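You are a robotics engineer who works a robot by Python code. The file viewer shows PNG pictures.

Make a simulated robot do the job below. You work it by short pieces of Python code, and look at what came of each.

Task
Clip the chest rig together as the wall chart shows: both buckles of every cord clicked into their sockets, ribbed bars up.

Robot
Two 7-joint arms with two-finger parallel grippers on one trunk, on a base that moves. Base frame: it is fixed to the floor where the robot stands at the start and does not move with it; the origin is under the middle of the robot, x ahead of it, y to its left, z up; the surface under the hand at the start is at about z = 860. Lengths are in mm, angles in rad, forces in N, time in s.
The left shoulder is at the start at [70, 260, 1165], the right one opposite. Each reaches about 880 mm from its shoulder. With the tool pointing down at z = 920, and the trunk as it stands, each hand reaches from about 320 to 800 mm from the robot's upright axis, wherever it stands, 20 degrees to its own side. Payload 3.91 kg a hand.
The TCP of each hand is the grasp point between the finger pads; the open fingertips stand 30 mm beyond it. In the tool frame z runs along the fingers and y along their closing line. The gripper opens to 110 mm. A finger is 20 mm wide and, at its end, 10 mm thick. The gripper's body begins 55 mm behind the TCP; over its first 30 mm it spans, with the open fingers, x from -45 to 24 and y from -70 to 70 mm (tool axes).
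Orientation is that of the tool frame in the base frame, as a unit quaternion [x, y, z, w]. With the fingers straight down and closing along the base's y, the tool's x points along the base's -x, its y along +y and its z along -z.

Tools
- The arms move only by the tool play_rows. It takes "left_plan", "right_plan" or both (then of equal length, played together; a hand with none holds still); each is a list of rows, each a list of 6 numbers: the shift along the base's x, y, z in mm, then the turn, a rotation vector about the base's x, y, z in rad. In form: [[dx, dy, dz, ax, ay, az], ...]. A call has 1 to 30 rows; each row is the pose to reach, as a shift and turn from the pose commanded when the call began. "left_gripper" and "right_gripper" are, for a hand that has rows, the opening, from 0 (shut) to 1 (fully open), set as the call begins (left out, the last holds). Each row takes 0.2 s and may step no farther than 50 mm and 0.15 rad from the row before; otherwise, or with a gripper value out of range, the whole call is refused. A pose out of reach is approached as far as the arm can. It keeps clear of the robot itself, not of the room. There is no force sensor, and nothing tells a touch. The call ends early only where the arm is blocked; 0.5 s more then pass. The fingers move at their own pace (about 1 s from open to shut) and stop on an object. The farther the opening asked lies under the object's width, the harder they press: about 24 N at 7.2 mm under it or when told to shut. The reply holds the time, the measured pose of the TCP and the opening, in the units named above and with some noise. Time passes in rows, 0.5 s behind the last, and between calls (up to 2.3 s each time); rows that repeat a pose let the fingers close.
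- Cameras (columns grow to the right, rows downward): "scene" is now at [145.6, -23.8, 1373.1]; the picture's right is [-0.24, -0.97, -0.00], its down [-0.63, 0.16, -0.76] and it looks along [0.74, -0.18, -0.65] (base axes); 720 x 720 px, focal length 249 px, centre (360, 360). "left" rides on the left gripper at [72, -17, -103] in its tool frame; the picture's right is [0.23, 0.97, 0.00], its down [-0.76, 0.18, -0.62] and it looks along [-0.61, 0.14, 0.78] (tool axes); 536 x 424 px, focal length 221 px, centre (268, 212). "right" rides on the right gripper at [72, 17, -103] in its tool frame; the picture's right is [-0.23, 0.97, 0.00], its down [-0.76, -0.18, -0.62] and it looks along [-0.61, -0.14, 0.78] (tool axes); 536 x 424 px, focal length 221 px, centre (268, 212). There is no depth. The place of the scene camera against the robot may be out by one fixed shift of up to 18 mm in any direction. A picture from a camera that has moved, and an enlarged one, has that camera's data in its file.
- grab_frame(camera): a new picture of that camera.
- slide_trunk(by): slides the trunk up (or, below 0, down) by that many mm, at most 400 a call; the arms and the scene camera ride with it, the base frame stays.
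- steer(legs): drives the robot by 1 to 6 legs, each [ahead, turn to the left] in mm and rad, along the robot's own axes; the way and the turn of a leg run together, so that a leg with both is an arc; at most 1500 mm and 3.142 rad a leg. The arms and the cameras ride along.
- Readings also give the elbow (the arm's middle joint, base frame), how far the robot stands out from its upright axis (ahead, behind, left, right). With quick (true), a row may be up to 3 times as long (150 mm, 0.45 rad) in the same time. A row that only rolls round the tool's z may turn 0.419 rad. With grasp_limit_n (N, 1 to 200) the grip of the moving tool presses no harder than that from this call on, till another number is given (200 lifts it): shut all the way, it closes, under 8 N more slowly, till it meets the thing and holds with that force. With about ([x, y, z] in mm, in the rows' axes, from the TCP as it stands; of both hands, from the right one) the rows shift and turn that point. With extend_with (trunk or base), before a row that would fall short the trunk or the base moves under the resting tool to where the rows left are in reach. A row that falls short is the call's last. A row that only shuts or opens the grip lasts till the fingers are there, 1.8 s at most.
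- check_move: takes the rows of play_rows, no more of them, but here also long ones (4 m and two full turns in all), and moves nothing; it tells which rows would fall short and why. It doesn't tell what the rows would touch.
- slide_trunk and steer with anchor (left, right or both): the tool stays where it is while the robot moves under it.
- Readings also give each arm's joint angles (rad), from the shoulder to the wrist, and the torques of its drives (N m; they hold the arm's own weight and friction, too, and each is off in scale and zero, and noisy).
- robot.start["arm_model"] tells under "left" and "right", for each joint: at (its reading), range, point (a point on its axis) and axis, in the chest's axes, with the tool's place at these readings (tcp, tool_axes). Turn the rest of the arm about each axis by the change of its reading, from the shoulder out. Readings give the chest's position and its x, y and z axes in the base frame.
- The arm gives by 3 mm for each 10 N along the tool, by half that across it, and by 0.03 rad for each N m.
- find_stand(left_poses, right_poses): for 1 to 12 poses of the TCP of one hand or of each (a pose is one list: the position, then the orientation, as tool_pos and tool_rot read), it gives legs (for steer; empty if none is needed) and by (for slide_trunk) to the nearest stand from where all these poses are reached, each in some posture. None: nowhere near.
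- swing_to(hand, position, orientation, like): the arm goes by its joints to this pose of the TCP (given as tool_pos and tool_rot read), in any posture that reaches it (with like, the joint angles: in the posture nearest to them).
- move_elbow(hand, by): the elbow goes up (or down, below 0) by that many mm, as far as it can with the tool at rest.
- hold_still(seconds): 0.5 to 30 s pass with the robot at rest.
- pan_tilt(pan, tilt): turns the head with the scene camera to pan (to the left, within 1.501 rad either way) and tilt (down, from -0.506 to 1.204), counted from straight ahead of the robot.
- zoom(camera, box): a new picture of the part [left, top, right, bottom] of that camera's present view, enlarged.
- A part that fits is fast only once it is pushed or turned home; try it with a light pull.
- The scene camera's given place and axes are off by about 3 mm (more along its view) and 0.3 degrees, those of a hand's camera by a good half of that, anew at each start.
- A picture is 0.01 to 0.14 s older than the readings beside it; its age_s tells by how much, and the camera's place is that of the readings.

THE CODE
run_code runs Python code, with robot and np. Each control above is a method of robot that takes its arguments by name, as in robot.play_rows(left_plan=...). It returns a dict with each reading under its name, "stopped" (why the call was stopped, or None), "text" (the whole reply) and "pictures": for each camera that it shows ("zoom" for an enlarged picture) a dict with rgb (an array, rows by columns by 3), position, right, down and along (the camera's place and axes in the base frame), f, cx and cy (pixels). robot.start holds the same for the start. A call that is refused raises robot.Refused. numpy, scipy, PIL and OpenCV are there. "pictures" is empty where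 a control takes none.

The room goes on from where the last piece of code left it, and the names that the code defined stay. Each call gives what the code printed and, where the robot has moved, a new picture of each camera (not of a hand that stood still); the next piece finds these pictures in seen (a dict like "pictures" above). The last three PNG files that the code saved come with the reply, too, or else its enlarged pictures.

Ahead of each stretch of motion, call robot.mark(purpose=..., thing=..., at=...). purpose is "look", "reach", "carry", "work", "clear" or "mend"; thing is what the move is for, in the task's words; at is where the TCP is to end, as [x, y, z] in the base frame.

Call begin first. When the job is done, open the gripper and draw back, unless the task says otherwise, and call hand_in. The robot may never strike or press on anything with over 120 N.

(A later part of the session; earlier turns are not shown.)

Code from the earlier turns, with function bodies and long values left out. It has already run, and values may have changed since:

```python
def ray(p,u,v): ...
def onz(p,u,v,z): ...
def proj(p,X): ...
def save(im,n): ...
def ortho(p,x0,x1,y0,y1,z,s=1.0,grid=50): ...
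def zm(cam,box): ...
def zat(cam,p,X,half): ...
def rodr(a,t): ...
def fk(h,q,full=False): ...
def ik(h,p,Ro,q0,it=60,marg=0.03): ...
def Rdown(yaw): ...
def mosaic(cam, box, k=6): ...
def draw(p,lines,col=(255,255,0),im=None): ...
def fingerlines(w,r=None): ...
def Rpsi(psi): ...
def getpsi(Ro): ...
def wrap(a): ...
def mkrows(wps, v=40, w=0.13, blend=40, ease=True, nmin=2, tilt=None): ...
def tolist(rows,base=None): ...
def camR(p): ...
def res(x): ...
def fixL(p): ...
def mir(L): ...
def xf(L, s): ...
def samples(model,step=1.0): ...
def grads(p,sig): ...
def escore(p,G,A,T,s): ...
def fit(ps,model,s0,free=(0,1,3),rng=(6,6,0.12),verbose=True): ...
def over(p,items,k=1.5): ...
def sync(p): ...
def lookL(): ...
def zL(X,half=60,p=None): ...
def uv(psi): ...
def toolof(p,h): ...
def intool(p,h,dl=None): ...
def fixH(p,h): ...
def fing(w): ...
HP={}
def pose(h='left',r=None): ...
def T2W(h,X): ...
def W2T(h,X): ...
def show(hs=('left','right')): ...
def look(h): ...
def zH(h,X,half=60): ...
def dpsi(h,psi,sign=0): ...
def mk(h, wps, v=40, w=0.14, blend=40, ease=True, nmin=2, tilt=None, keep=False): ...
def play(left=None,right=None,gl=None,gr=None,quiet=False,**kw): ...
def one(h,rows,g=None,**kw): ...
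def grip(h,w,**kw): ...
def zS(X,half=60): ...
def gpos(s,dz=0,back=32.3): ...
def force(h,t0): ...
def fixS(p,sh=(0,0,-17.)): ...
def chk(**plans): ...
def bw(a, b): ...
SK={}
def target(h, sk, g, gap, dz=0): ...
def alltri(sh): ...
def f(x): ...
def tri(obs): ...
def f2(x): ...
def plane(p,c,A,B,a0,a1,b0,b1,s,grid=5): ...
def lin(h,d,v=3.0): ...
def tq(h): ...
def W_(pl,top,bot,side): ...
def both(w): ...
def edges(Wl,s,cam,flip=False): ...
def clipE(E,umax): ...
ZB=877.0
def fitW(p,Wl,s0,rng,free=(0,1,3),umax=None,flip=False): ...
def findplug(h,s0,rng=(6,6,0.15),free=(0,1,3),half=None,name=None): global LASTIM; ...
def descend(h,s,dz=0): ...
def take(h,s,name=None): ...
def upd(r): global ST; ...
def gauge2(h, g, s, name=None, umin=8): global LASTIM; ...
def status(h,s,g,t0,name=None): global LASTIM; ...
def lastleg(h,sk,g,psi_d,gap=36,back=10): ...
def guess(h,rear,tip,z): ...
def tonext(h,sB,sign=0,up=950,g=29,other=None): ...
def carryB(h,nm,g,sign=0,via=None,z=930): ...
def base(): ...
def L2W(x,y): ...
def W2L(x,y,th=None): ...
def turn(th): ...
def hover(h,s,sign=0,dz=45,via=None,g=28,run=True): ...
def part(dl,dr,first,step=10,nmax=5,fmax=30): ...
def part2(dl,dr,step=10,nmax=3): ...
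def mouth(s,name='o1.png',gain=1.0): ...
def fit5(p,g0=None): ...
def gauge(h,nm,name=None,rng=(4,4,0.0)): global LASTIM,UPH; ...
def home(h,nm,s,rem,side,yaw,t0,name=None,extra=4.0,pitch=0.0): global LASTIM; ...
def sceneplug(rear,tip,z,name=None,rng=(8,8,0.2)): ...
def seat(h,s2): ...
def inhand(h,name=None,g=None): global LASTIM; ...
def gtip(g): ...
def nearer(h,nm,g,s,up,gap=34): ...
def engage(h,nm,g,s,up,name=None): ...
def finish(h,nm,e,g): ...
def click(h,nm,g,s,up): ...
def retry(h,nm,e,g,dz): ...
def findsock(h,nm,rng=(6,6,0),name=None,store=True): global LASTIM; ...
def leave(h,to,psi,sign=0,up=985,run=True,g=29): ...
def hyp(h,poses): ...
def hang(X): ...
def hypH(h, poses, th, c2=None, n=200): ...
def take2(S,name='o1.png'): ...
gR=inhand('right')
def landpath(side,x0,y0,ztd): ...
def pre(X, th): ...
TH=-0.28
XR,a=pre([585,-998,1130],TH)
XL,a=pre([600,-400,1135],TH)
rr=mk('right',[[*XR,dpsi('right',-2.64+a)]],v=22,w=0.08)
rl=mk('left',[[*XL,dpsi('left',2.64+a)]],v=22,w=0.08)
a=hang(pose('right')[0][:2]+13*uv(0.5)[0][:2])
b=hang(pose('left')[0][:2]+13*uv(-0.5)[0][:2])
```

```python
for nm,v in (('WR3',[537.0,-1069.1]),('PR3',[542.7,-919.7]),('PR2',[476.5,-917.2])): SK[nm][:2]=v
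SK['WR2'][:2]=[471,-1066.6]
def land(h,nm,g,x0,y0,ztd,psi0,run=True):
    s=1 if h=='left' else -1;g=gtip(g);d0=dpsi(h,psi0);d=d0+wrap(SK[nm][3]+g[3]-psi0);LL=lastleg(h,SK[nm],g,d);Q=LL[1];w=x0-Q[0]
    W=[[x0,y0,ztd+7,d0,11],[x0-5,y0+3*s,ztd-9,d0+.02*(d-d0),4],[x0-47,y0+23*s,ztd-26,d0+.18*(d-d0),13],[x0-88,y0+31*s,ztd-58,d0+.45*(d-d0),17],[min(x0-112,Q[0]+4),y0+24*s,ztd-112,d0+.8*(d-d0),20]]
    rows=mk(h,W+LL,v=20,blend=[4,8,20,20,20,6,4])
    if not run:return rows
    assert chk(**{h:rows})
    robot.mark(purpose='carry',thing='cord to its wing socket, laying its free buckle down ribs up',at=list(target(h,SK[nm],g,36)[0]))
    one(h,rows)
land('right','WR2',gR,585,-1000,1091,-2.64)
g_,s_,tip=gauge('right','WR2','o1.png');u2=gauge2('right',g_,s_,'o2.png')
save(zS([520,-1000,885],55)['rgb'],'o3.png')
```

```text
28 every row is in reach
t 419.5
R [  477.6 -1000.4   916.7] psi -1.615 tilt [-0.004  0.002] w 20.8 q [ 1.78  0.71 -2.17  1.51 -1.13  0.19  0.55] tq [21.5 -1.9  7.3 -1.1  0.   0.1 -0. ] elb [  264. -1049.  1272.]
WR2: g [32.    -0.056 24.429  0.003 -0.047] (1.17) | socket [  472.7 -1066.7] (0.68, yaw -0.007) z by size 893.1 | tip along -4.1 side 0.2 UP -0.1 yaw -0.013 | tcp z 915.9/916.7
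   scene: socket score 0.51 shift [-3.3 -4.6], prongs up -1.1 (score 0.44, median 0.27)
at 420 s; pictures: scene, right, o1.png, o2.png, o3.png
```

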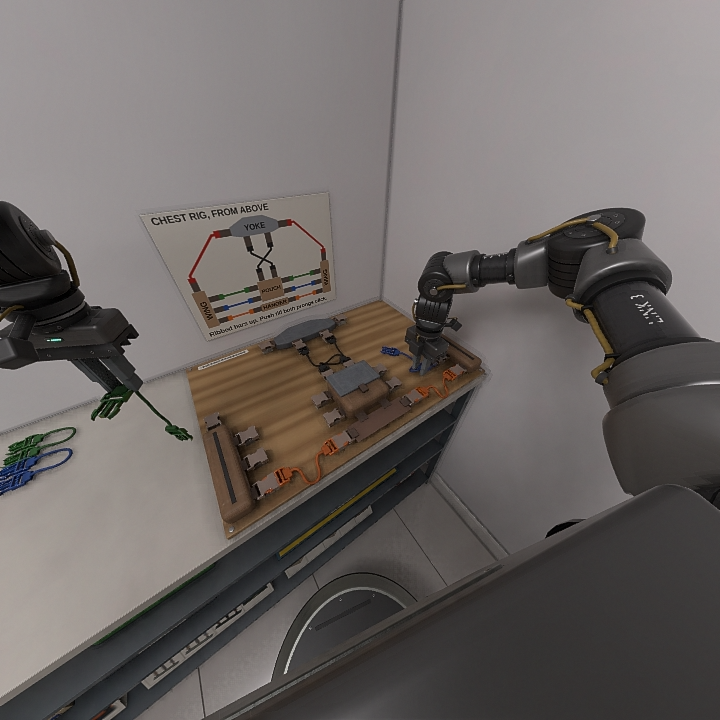

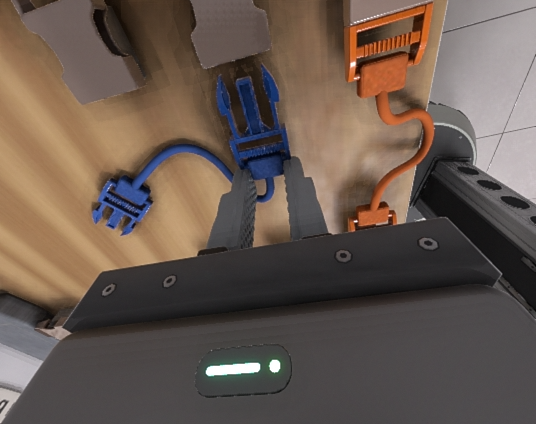

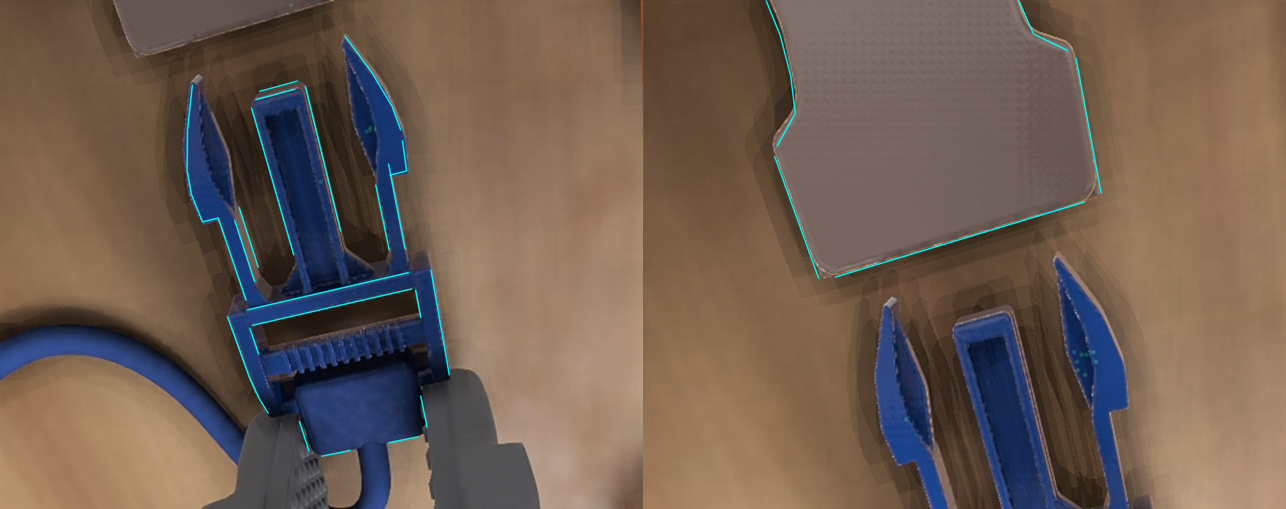

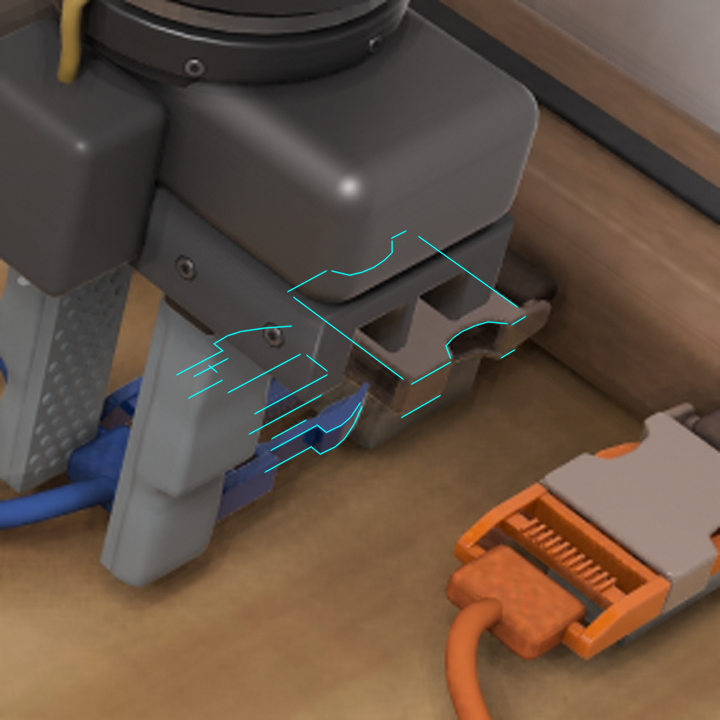

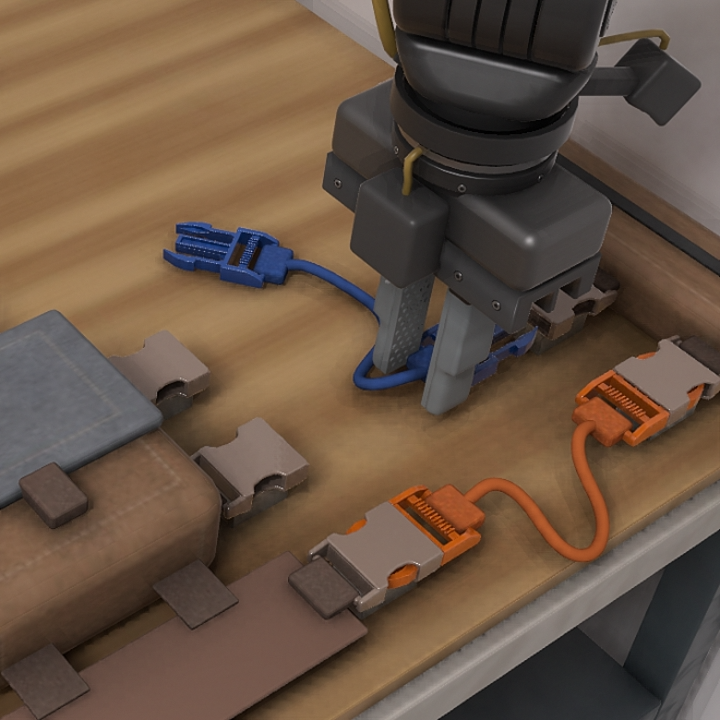

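```python
e=click('right','WR2',g_,s_,-0.1)
s0=guess('right',(133,185),(105,230),ZB);print(s0)
```

```text
left to go 30.7 side -1.2 yaw -0.003 force along 5.7 up 1.5 tcp z 915.5/915.1
BLOCKED
WR2: g [32.011 -0.058 24.4    0.003 -0.047] (1.21) | socket [  473.  -1066.7] (0.79, yaw -0.007) z by size 893.7 | tip along 0.3 side -1.4 UP -1.6 yaw -0.003 | tcp z 915.5/915.1
   scene: socket score 0.42 shift [-2.7 -4.7], prongs up -2.5 (score 0.45, median 0.26)
length 60.48270084428202
[  597.788 -1003.4     877.        0.564]
at 421 s; pictures: scene, right, o1.png, o2.png, o3.png
```

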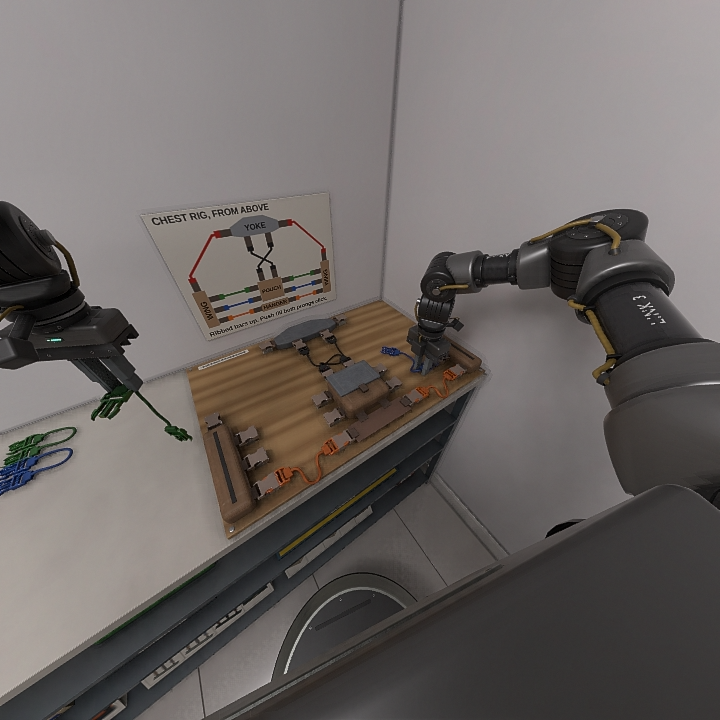

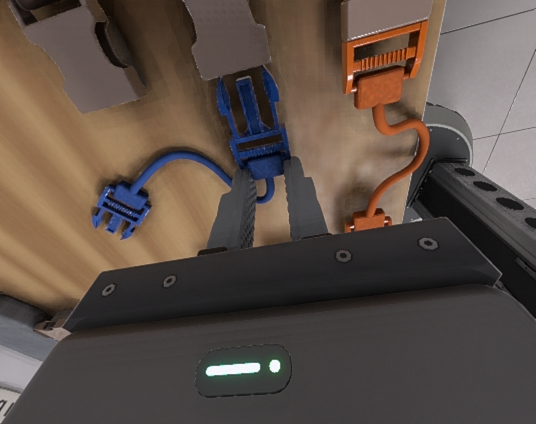

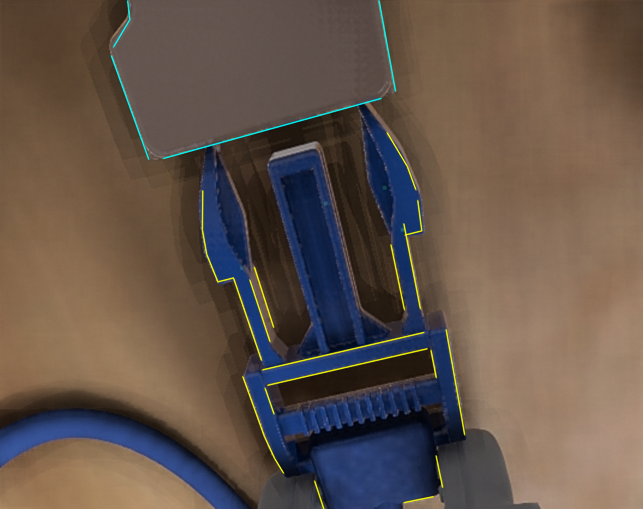

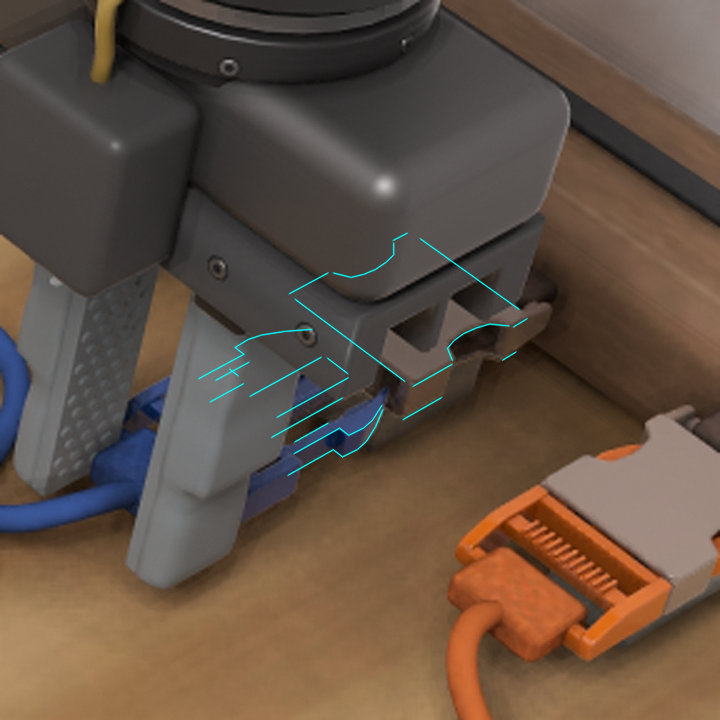

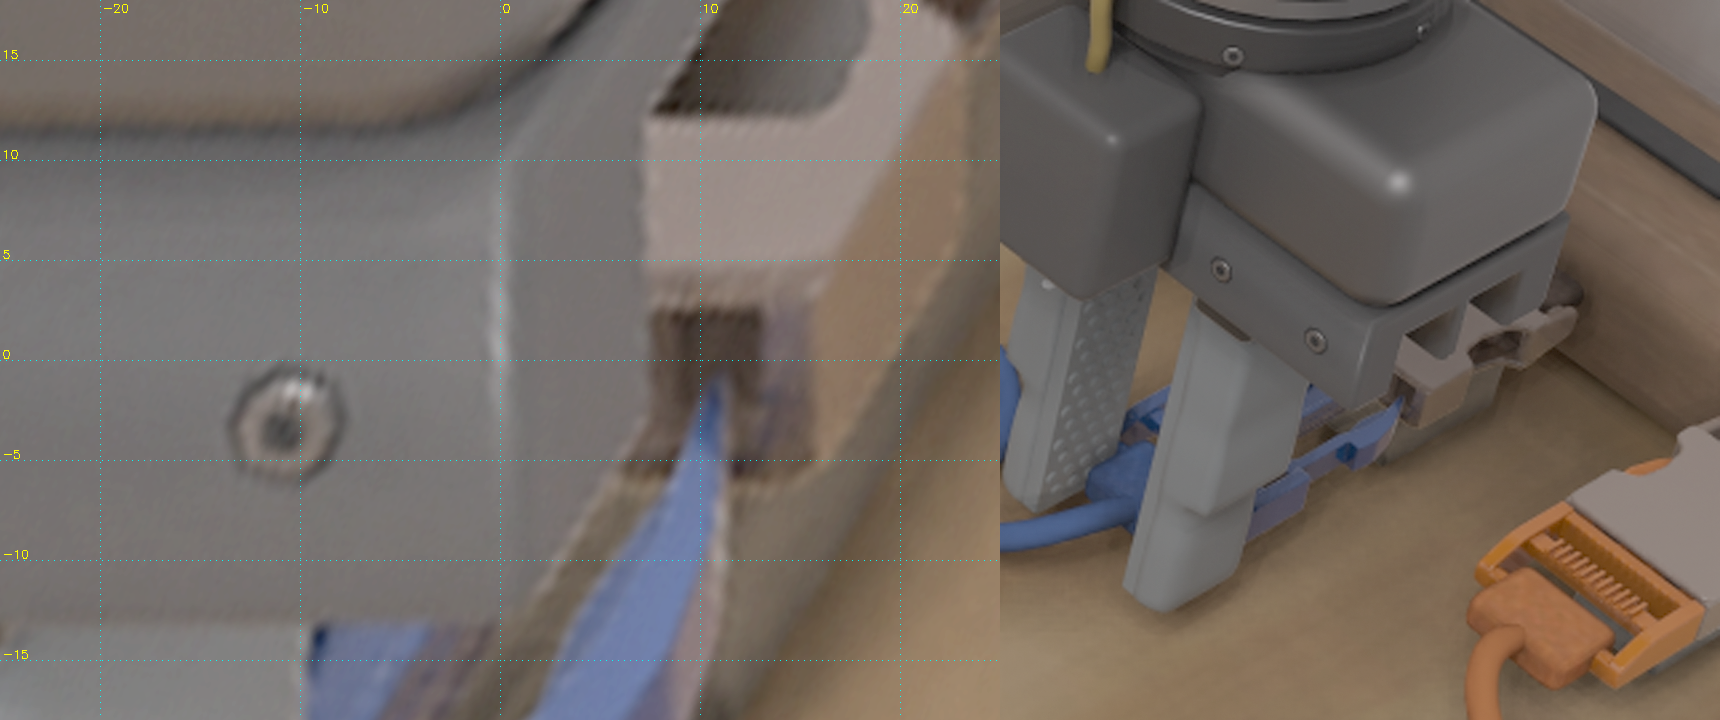

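```python
e=retry('right','WR2',e,g_,1.9)
```

```text
left to go 26.8 side 0.6 yaw 0.000 force along -1.1 up -0.3 tcp z 918.3/918.1
   WR2: press 6.0 N, pull -6.7 N, came back 0.4 mm; tcp z 919.4
at 426 s; pictures: scene, right, o1.png
```

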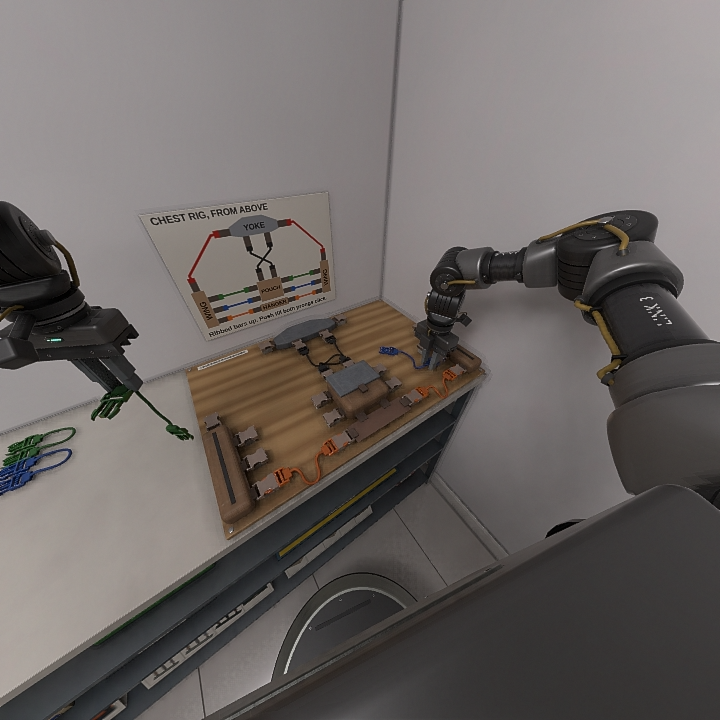

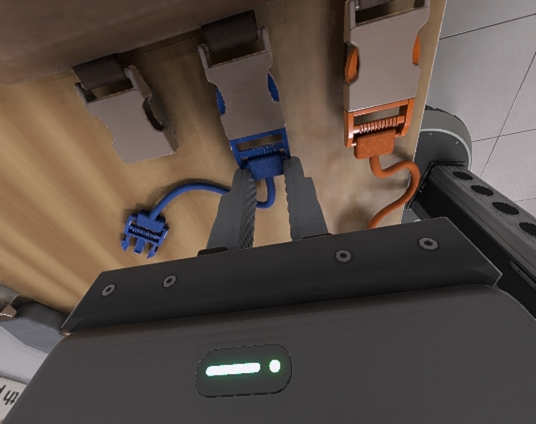

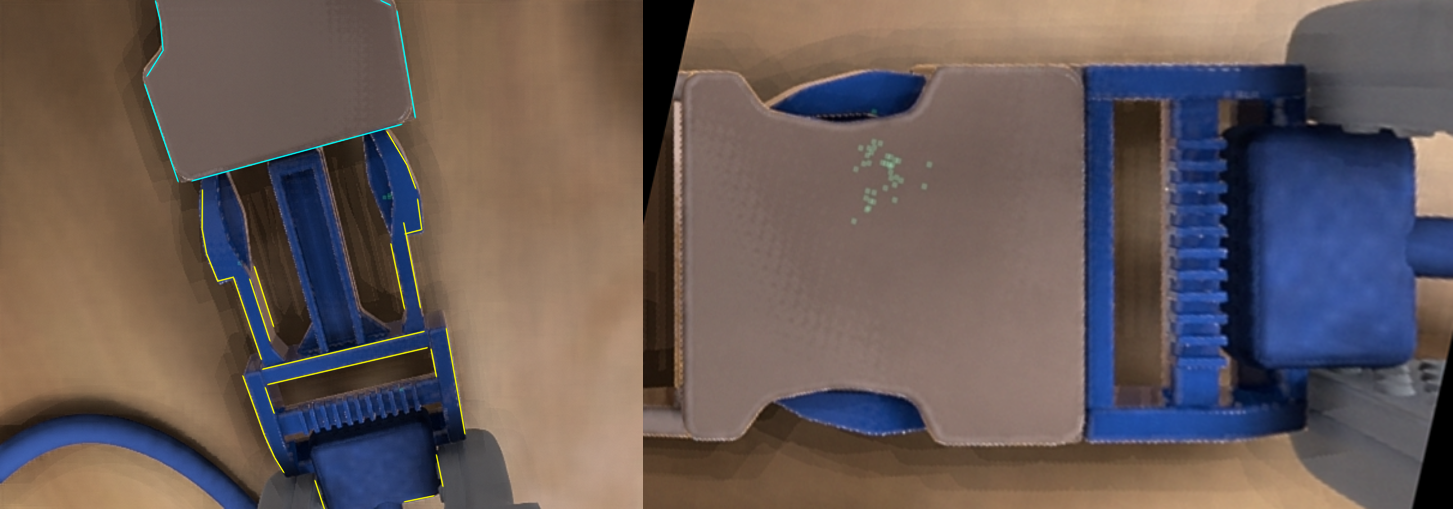

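```python
h='right';look(h)
sB=findplug(h,[597.8,-1003.4,ZB,0.564],(8,8,0.2),name='o2.png')
robot.mark(purpose='reach',thing='second buckle of the blue cord',at=list(gpos(sB)))
tonext(h,sB,sign=1)
sB=findplug(h,sB,(5,5,0.12),name='o3.png')
gR=take(h,sB,'o1.png');show()
```

```text
buckle [ 603.49  -998.249  877.       0.721] score 0.96 | free: z 876.5 pitch -0.04 roll 0.00 score 1.02
20 every row is in reach
t 431.5
R [  577.4 -1023.2   948.9] psi 0.726 tilt [0.004 0.001] w 28.9 q [ 1.77  0.4  -2.32  0.9  -1.13  0.56 -2.03] tq [24.6 -1.5  4.3 -3.1  0.1  0.1 -0. ] elb [ 340. -964. 1274.]
buckle [ 605.843 -995.253  877.       0.721] score 1.08 | free: z 878.6 pitch -0.03 roll -0.03 score 1.14
at bottom, buckle in tool [36.143  0.609 25.276] dpsi -0.005 z 902.12 score 1.19
gripped w 21.0
right in hand [35.867  0.402 25.318  0.007  0.041] score 1.20
grip z 25.960000000000036
L [ 601.4 -407.1 1136.3] psi 2.628 tilt [-0.001  0.002] w 20.6 q [ 2.25  0.46 -2.06  1.81 -1.27  0.54  2.62] tq [23.1 -0.9  4.5 -5.4 -0.3 -0.4 -0.2] elb [ 498. -187. 1440.]
R [  581.9 -1015.5   903. ] psi 0.721 tilt [-0.005  0.004] w 21.0 q [ 1.64  0.38 -2.2   0.79 -1.15  0.46 -2.09] tq [25.3 -0.8  4.1 -2.5  0.1  0.1 -0.1] elb [ 352. -957. 1231.]
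at 434 s; pictures: scene, right, o2.png, o3.png, o1.png
```

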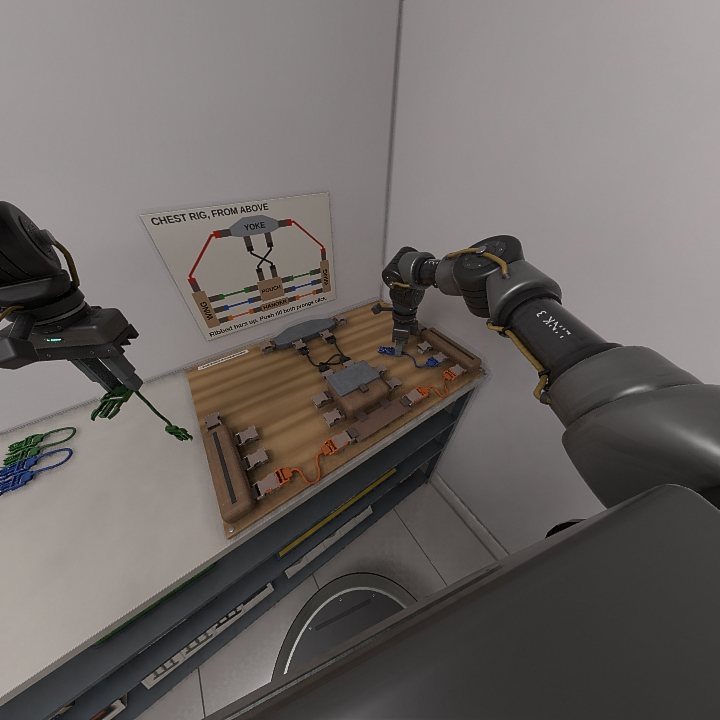

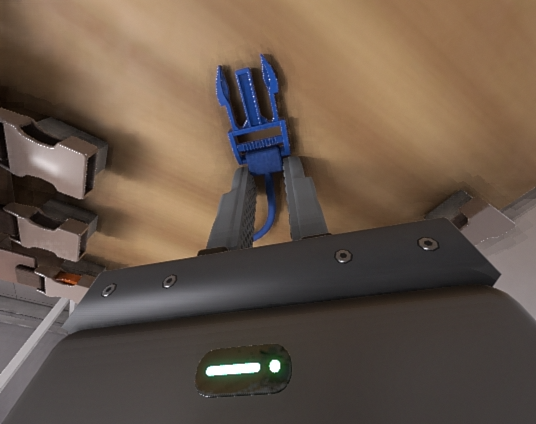

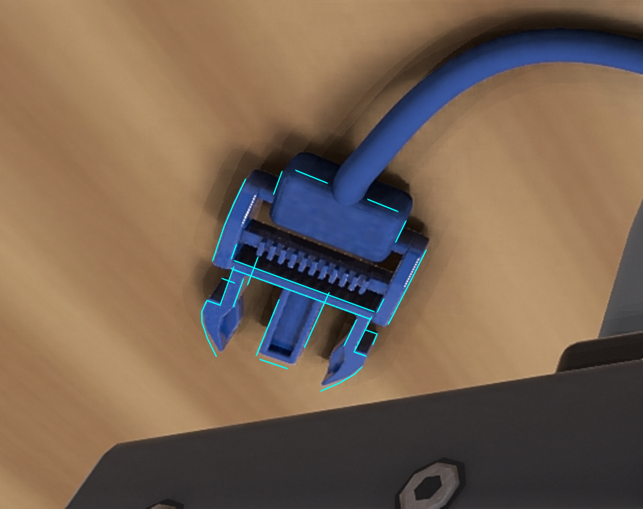

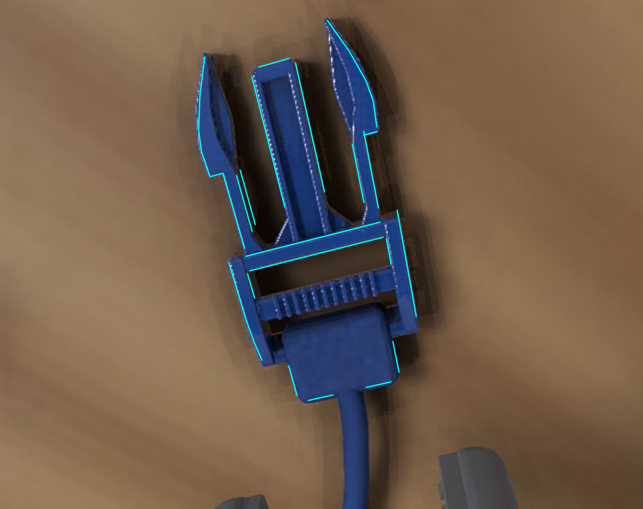

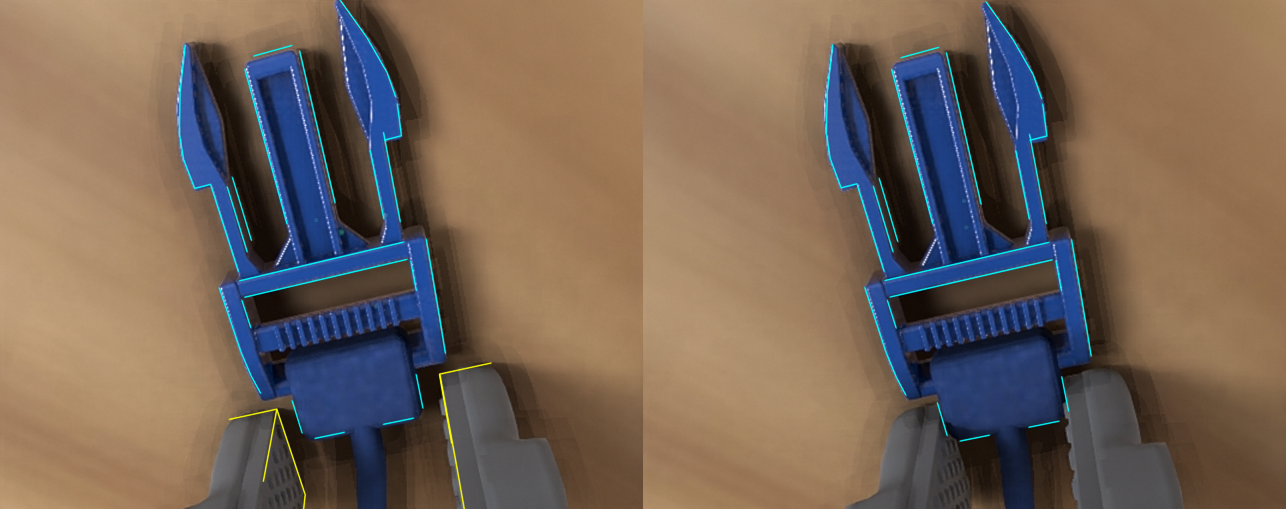

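```python
h='right';carryB(h,'PR2',gtip(gR),sign=1)
g_,s_,tip=gauge(h,'PR2','o1.png');u2=gauge2(h,g_,s_,'o2.png')
```

```text
14 every row is in reach
t 437.4
R [ 477.  -989.9  920. ] psi 1.543 tilt [0. 0.] w 21.0 q [ 1.82  0.69 -2.2   1.55 -1.1   0.2  -2.56] tq [20.8 -2.9  7.1 -1.  -0.   0.2 -0.1] elb [  268. -1043.  1283.]
PR2: g [35.754  0.588 25.606  0.013  0.035] (1.18) | socket [ 477.9 -918.6] (0.60, yaw -0.025) z by size 892.5 | tip along -4.7 side 0.2 UP -0.7 yaw -0.005 | tcp z 919.0/920.0
   scene: socket score 0.97 shift [-4.2 -4.2], prongs up -1.8 (score 0.86, median 0.45)
at 437 s; pictures: scene, right, o1.png, o2.png
```

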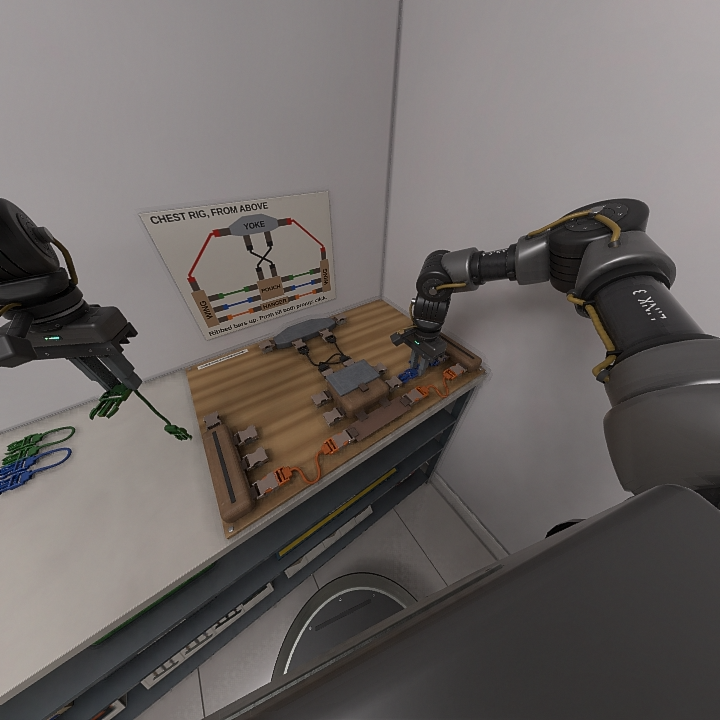

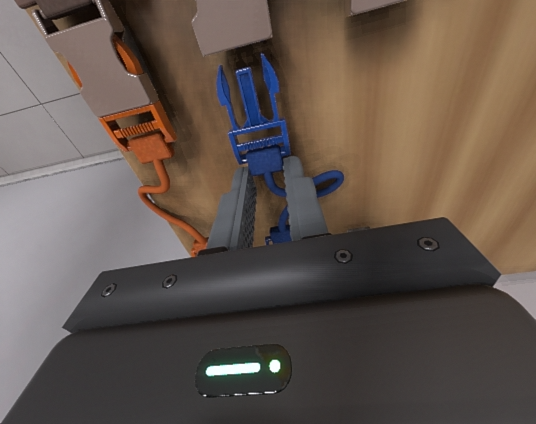

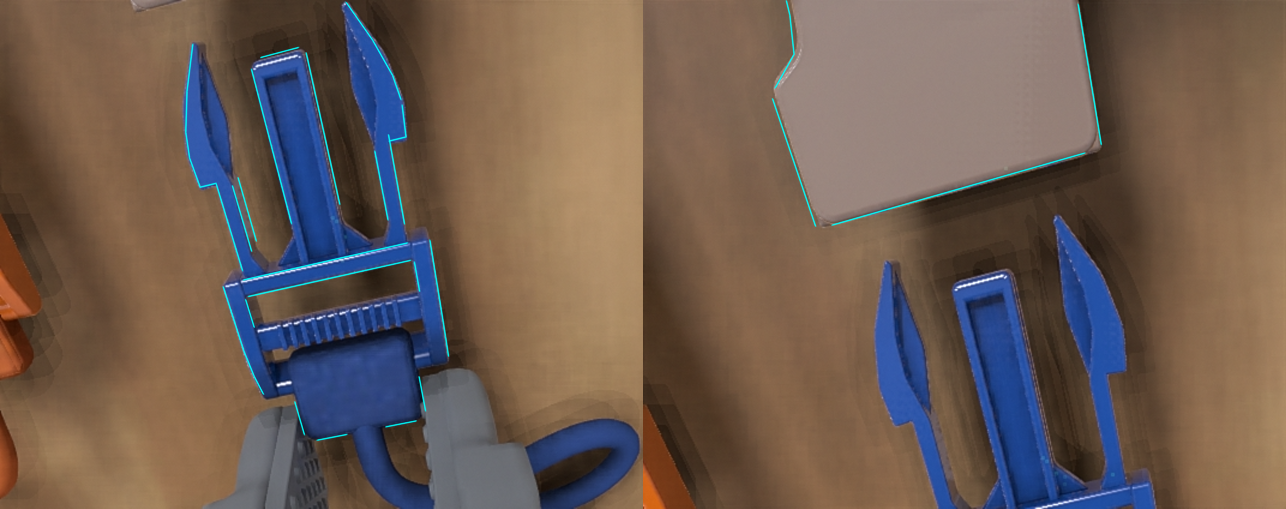

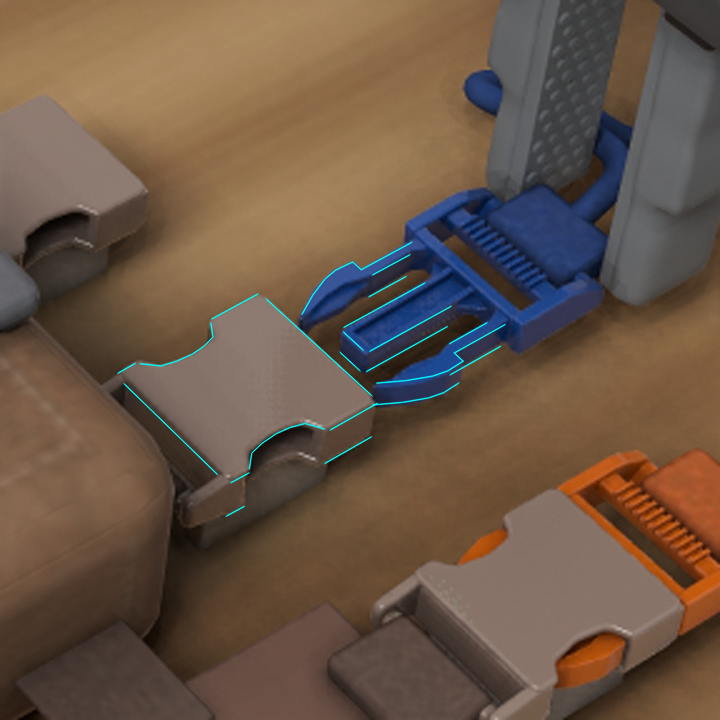

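```python
e=click('right','PR2',g_,s_,-1.7)
```

```text
left to go 26.9 side 0.2 yaw 0.002 force along 0.3 up 1.7 tcp z 923.0/922.5
   PR2: press 5.4 N, pull -8.0 N, came back 0.5 mm; tcp z 919.2
at 441 s; pictures: scene, right, o1.png
```

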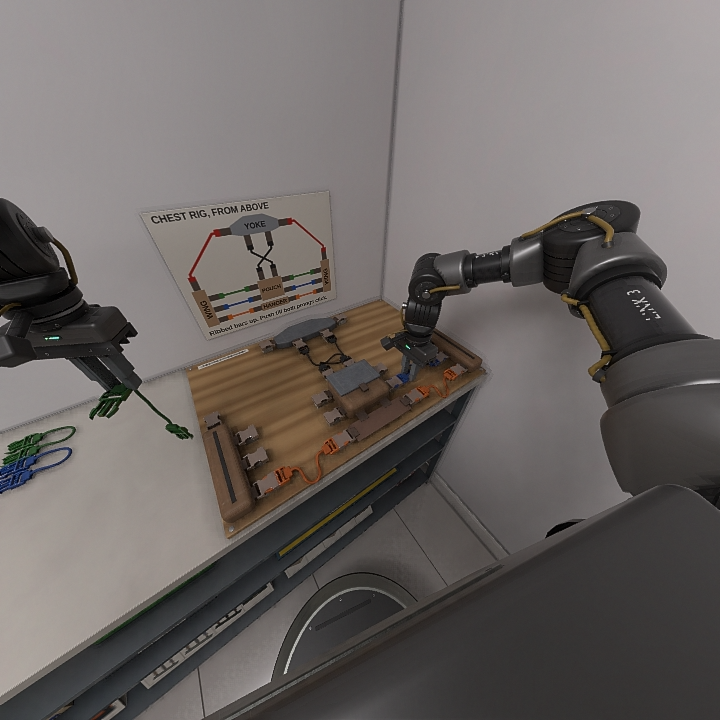

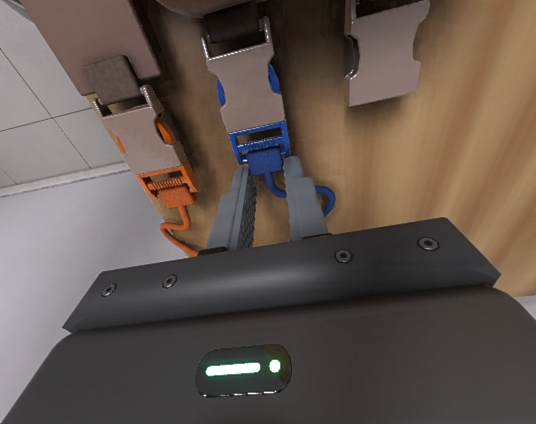

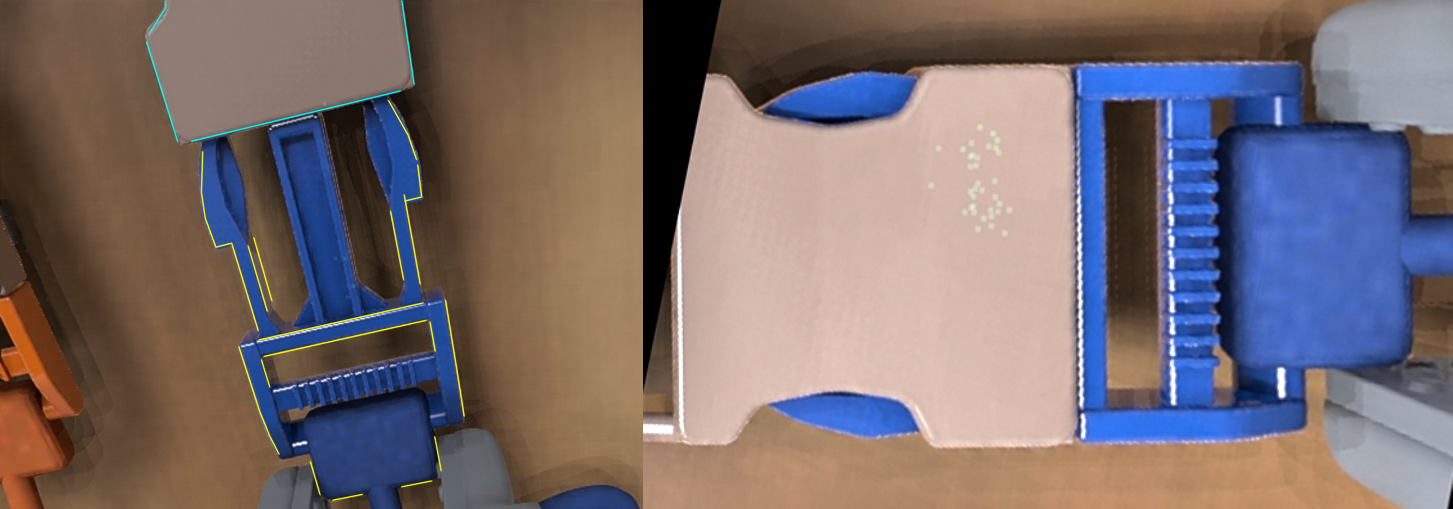

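```python
look('left');look('right')
rl=mk('left',[[672,-633,1126,dpsi('left',2.64)]],v=20)
p0,R0=pose('right');b=p0-3*R0[:,0]
rr=mk('right',[[b[0],b[1],985,0,20],[520,-965,1010,dpsi('right',-0.3,-1)]],blend=25,w=0.145)
if chk(left=rl,right=rr):
    robot.mark(purpose='clear',thing='blue buckle clicked into the pouch',at=[520,-965,1010])
    grip('right',29,quiet=True);look('right')
    rr=mk('right',[[b[0],b[1],985,0,20],[520,-965,1010,dpsi('right',-0.3,-1)]],blend=25,w=0.145)
    robot.mark(purpose='carry',thing='green cord to the left corridor',at=[672,-633,1126])
    play(rl,rr);look('left');look('right')
    save(hang(pose('left')[0][:2]+13*uv(-0.5)[0][:2]),'o1.png')
    save(ortho(HP['right'],380,680,-1120,-860,893,3),'o2.png')
    for nm in ('WL3','PL3','PL2','WL2','WTL'):
        try: findsock('left',nm,store=False)
        except Exception as ex: print(nm,ex)
```

```text
18 every row is in reach
t 447.6
L [ 672.3 -637.3 1123.2] psi 2.638 tilt [-0.001 -0.004] w 20.6 q [ 2.03 -0.34 -2.51  0.66 -1.18  1.11  2.36] tq [27.3  6.3 -0.6 -8.  -0.4 -0.4 -0.2] elb [ 456. -474. 1359.]
R [ 522.1 -966.8 1011. ] psi -0.301 tilt [-0.004  0.003] w 28.9 q [ 1.93  0.58 -2.12  1.42 -1.28  0.35 -0.75] tq [21.8 -3.2  6.5 -1.6  0.   0.  -0.1] elb [  290. -1010.  1327.]
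WL3 [ 554.956 -547.119  893.5      1.532] 0.07
PL3 [ 554.336 -691.207  893.5     -1.616] 0.87
PL2 [ 482.701 -693.89   893.5     -1.605] 0.07
WL2 [ 489.143 -544.639  893.5      1.539] 0.07
WTL [ 667.651 -467.354  893.5      3.105] 0.83
at 453 s; pictures: scene, right, left, o1.png, o2.png
```

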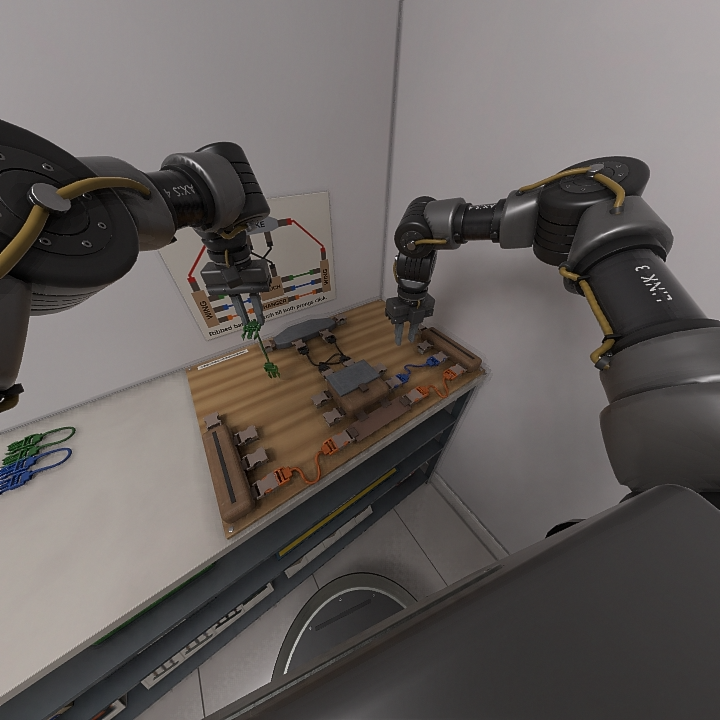

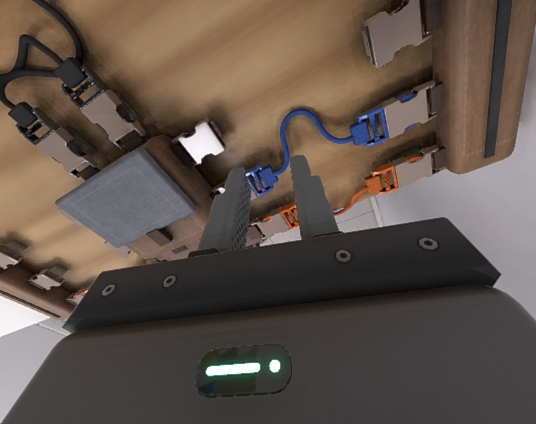

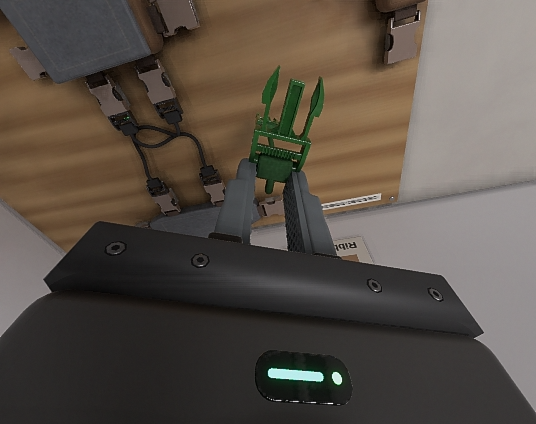

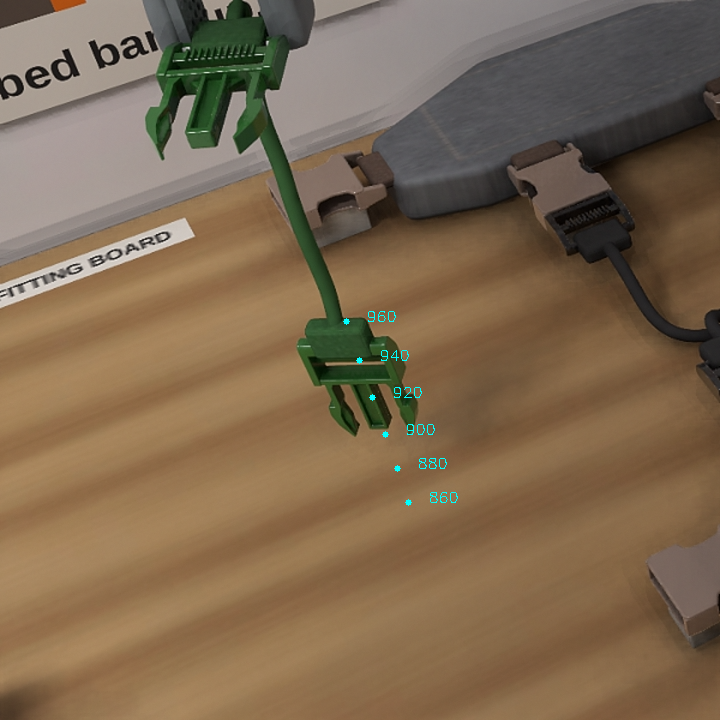

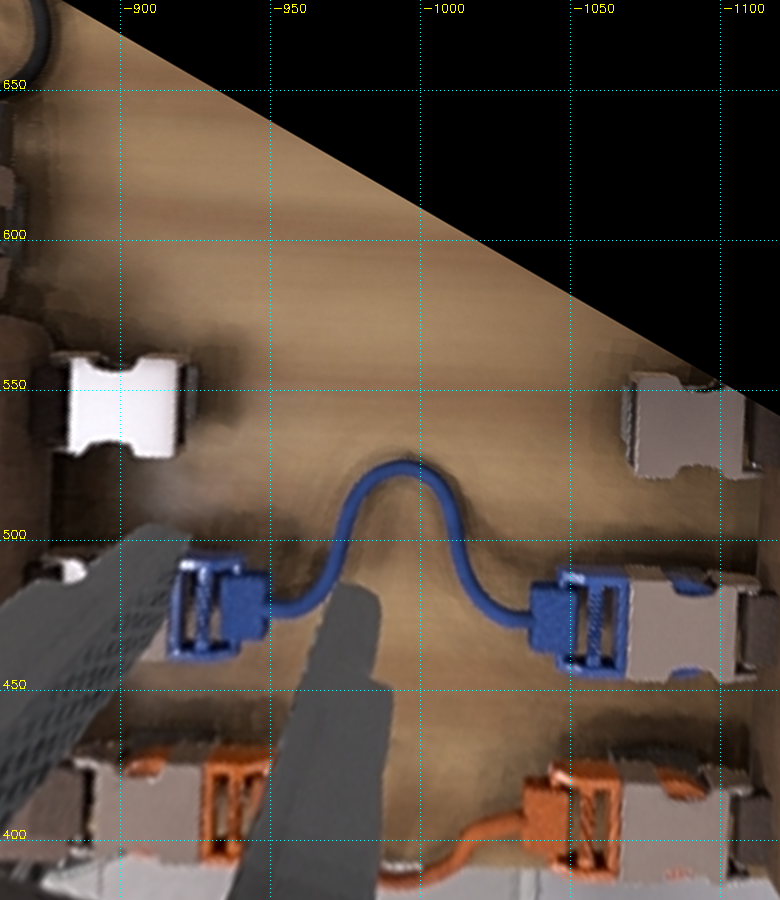

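```python
h='left';look(h);gL=inhand(h)
SK['PL3'][:2]=[554.6,-691];SK['WL3'][:2]=[560.4,-541.5]
land(h,'WL3',gL,671,-635,1092,2.64)
g_,s_,tip=gauge(h,'WL3','o1.png');u2=gauge2(h,g_,s_,'o2.png')
save(zS([600,-620,885],60)['rgb'],'o3.png')
```

```text
left in hand [31.855  0.007 24.51  -0.002 -0.003] score 1.20
26 every row is in reach
t 458.6
L [ 556.5 -610.7  918.2] psi 1.534 tilt [-0.003  0.003] w 20.6 q [ 1.84 -0.09 -2.21  1.49 -0.93  0.31  1.84] tq [25.9  3.7  4.4 -4.6 -0.4 -0.3 -0.1] elb [ 522. -404. 1306.]
WL3: g [31.825 -0.192 24.649 -0.014 -0.006] (0.87) | socket [ 562.3 -542.8] (0.71, yaw 0.008) z by size 892.3 | tip along -3.9 side 1.5 UP 0.8 yaw 0.016 | tcp z 918.0/918.2
   scene: socket score 0.95 shift [-0.8 -1.5], prongs up 0.1 (score 0.84, median 0.43)
at 459 s; pictures: scene, left, o1.png, o2.png, o3.png
```

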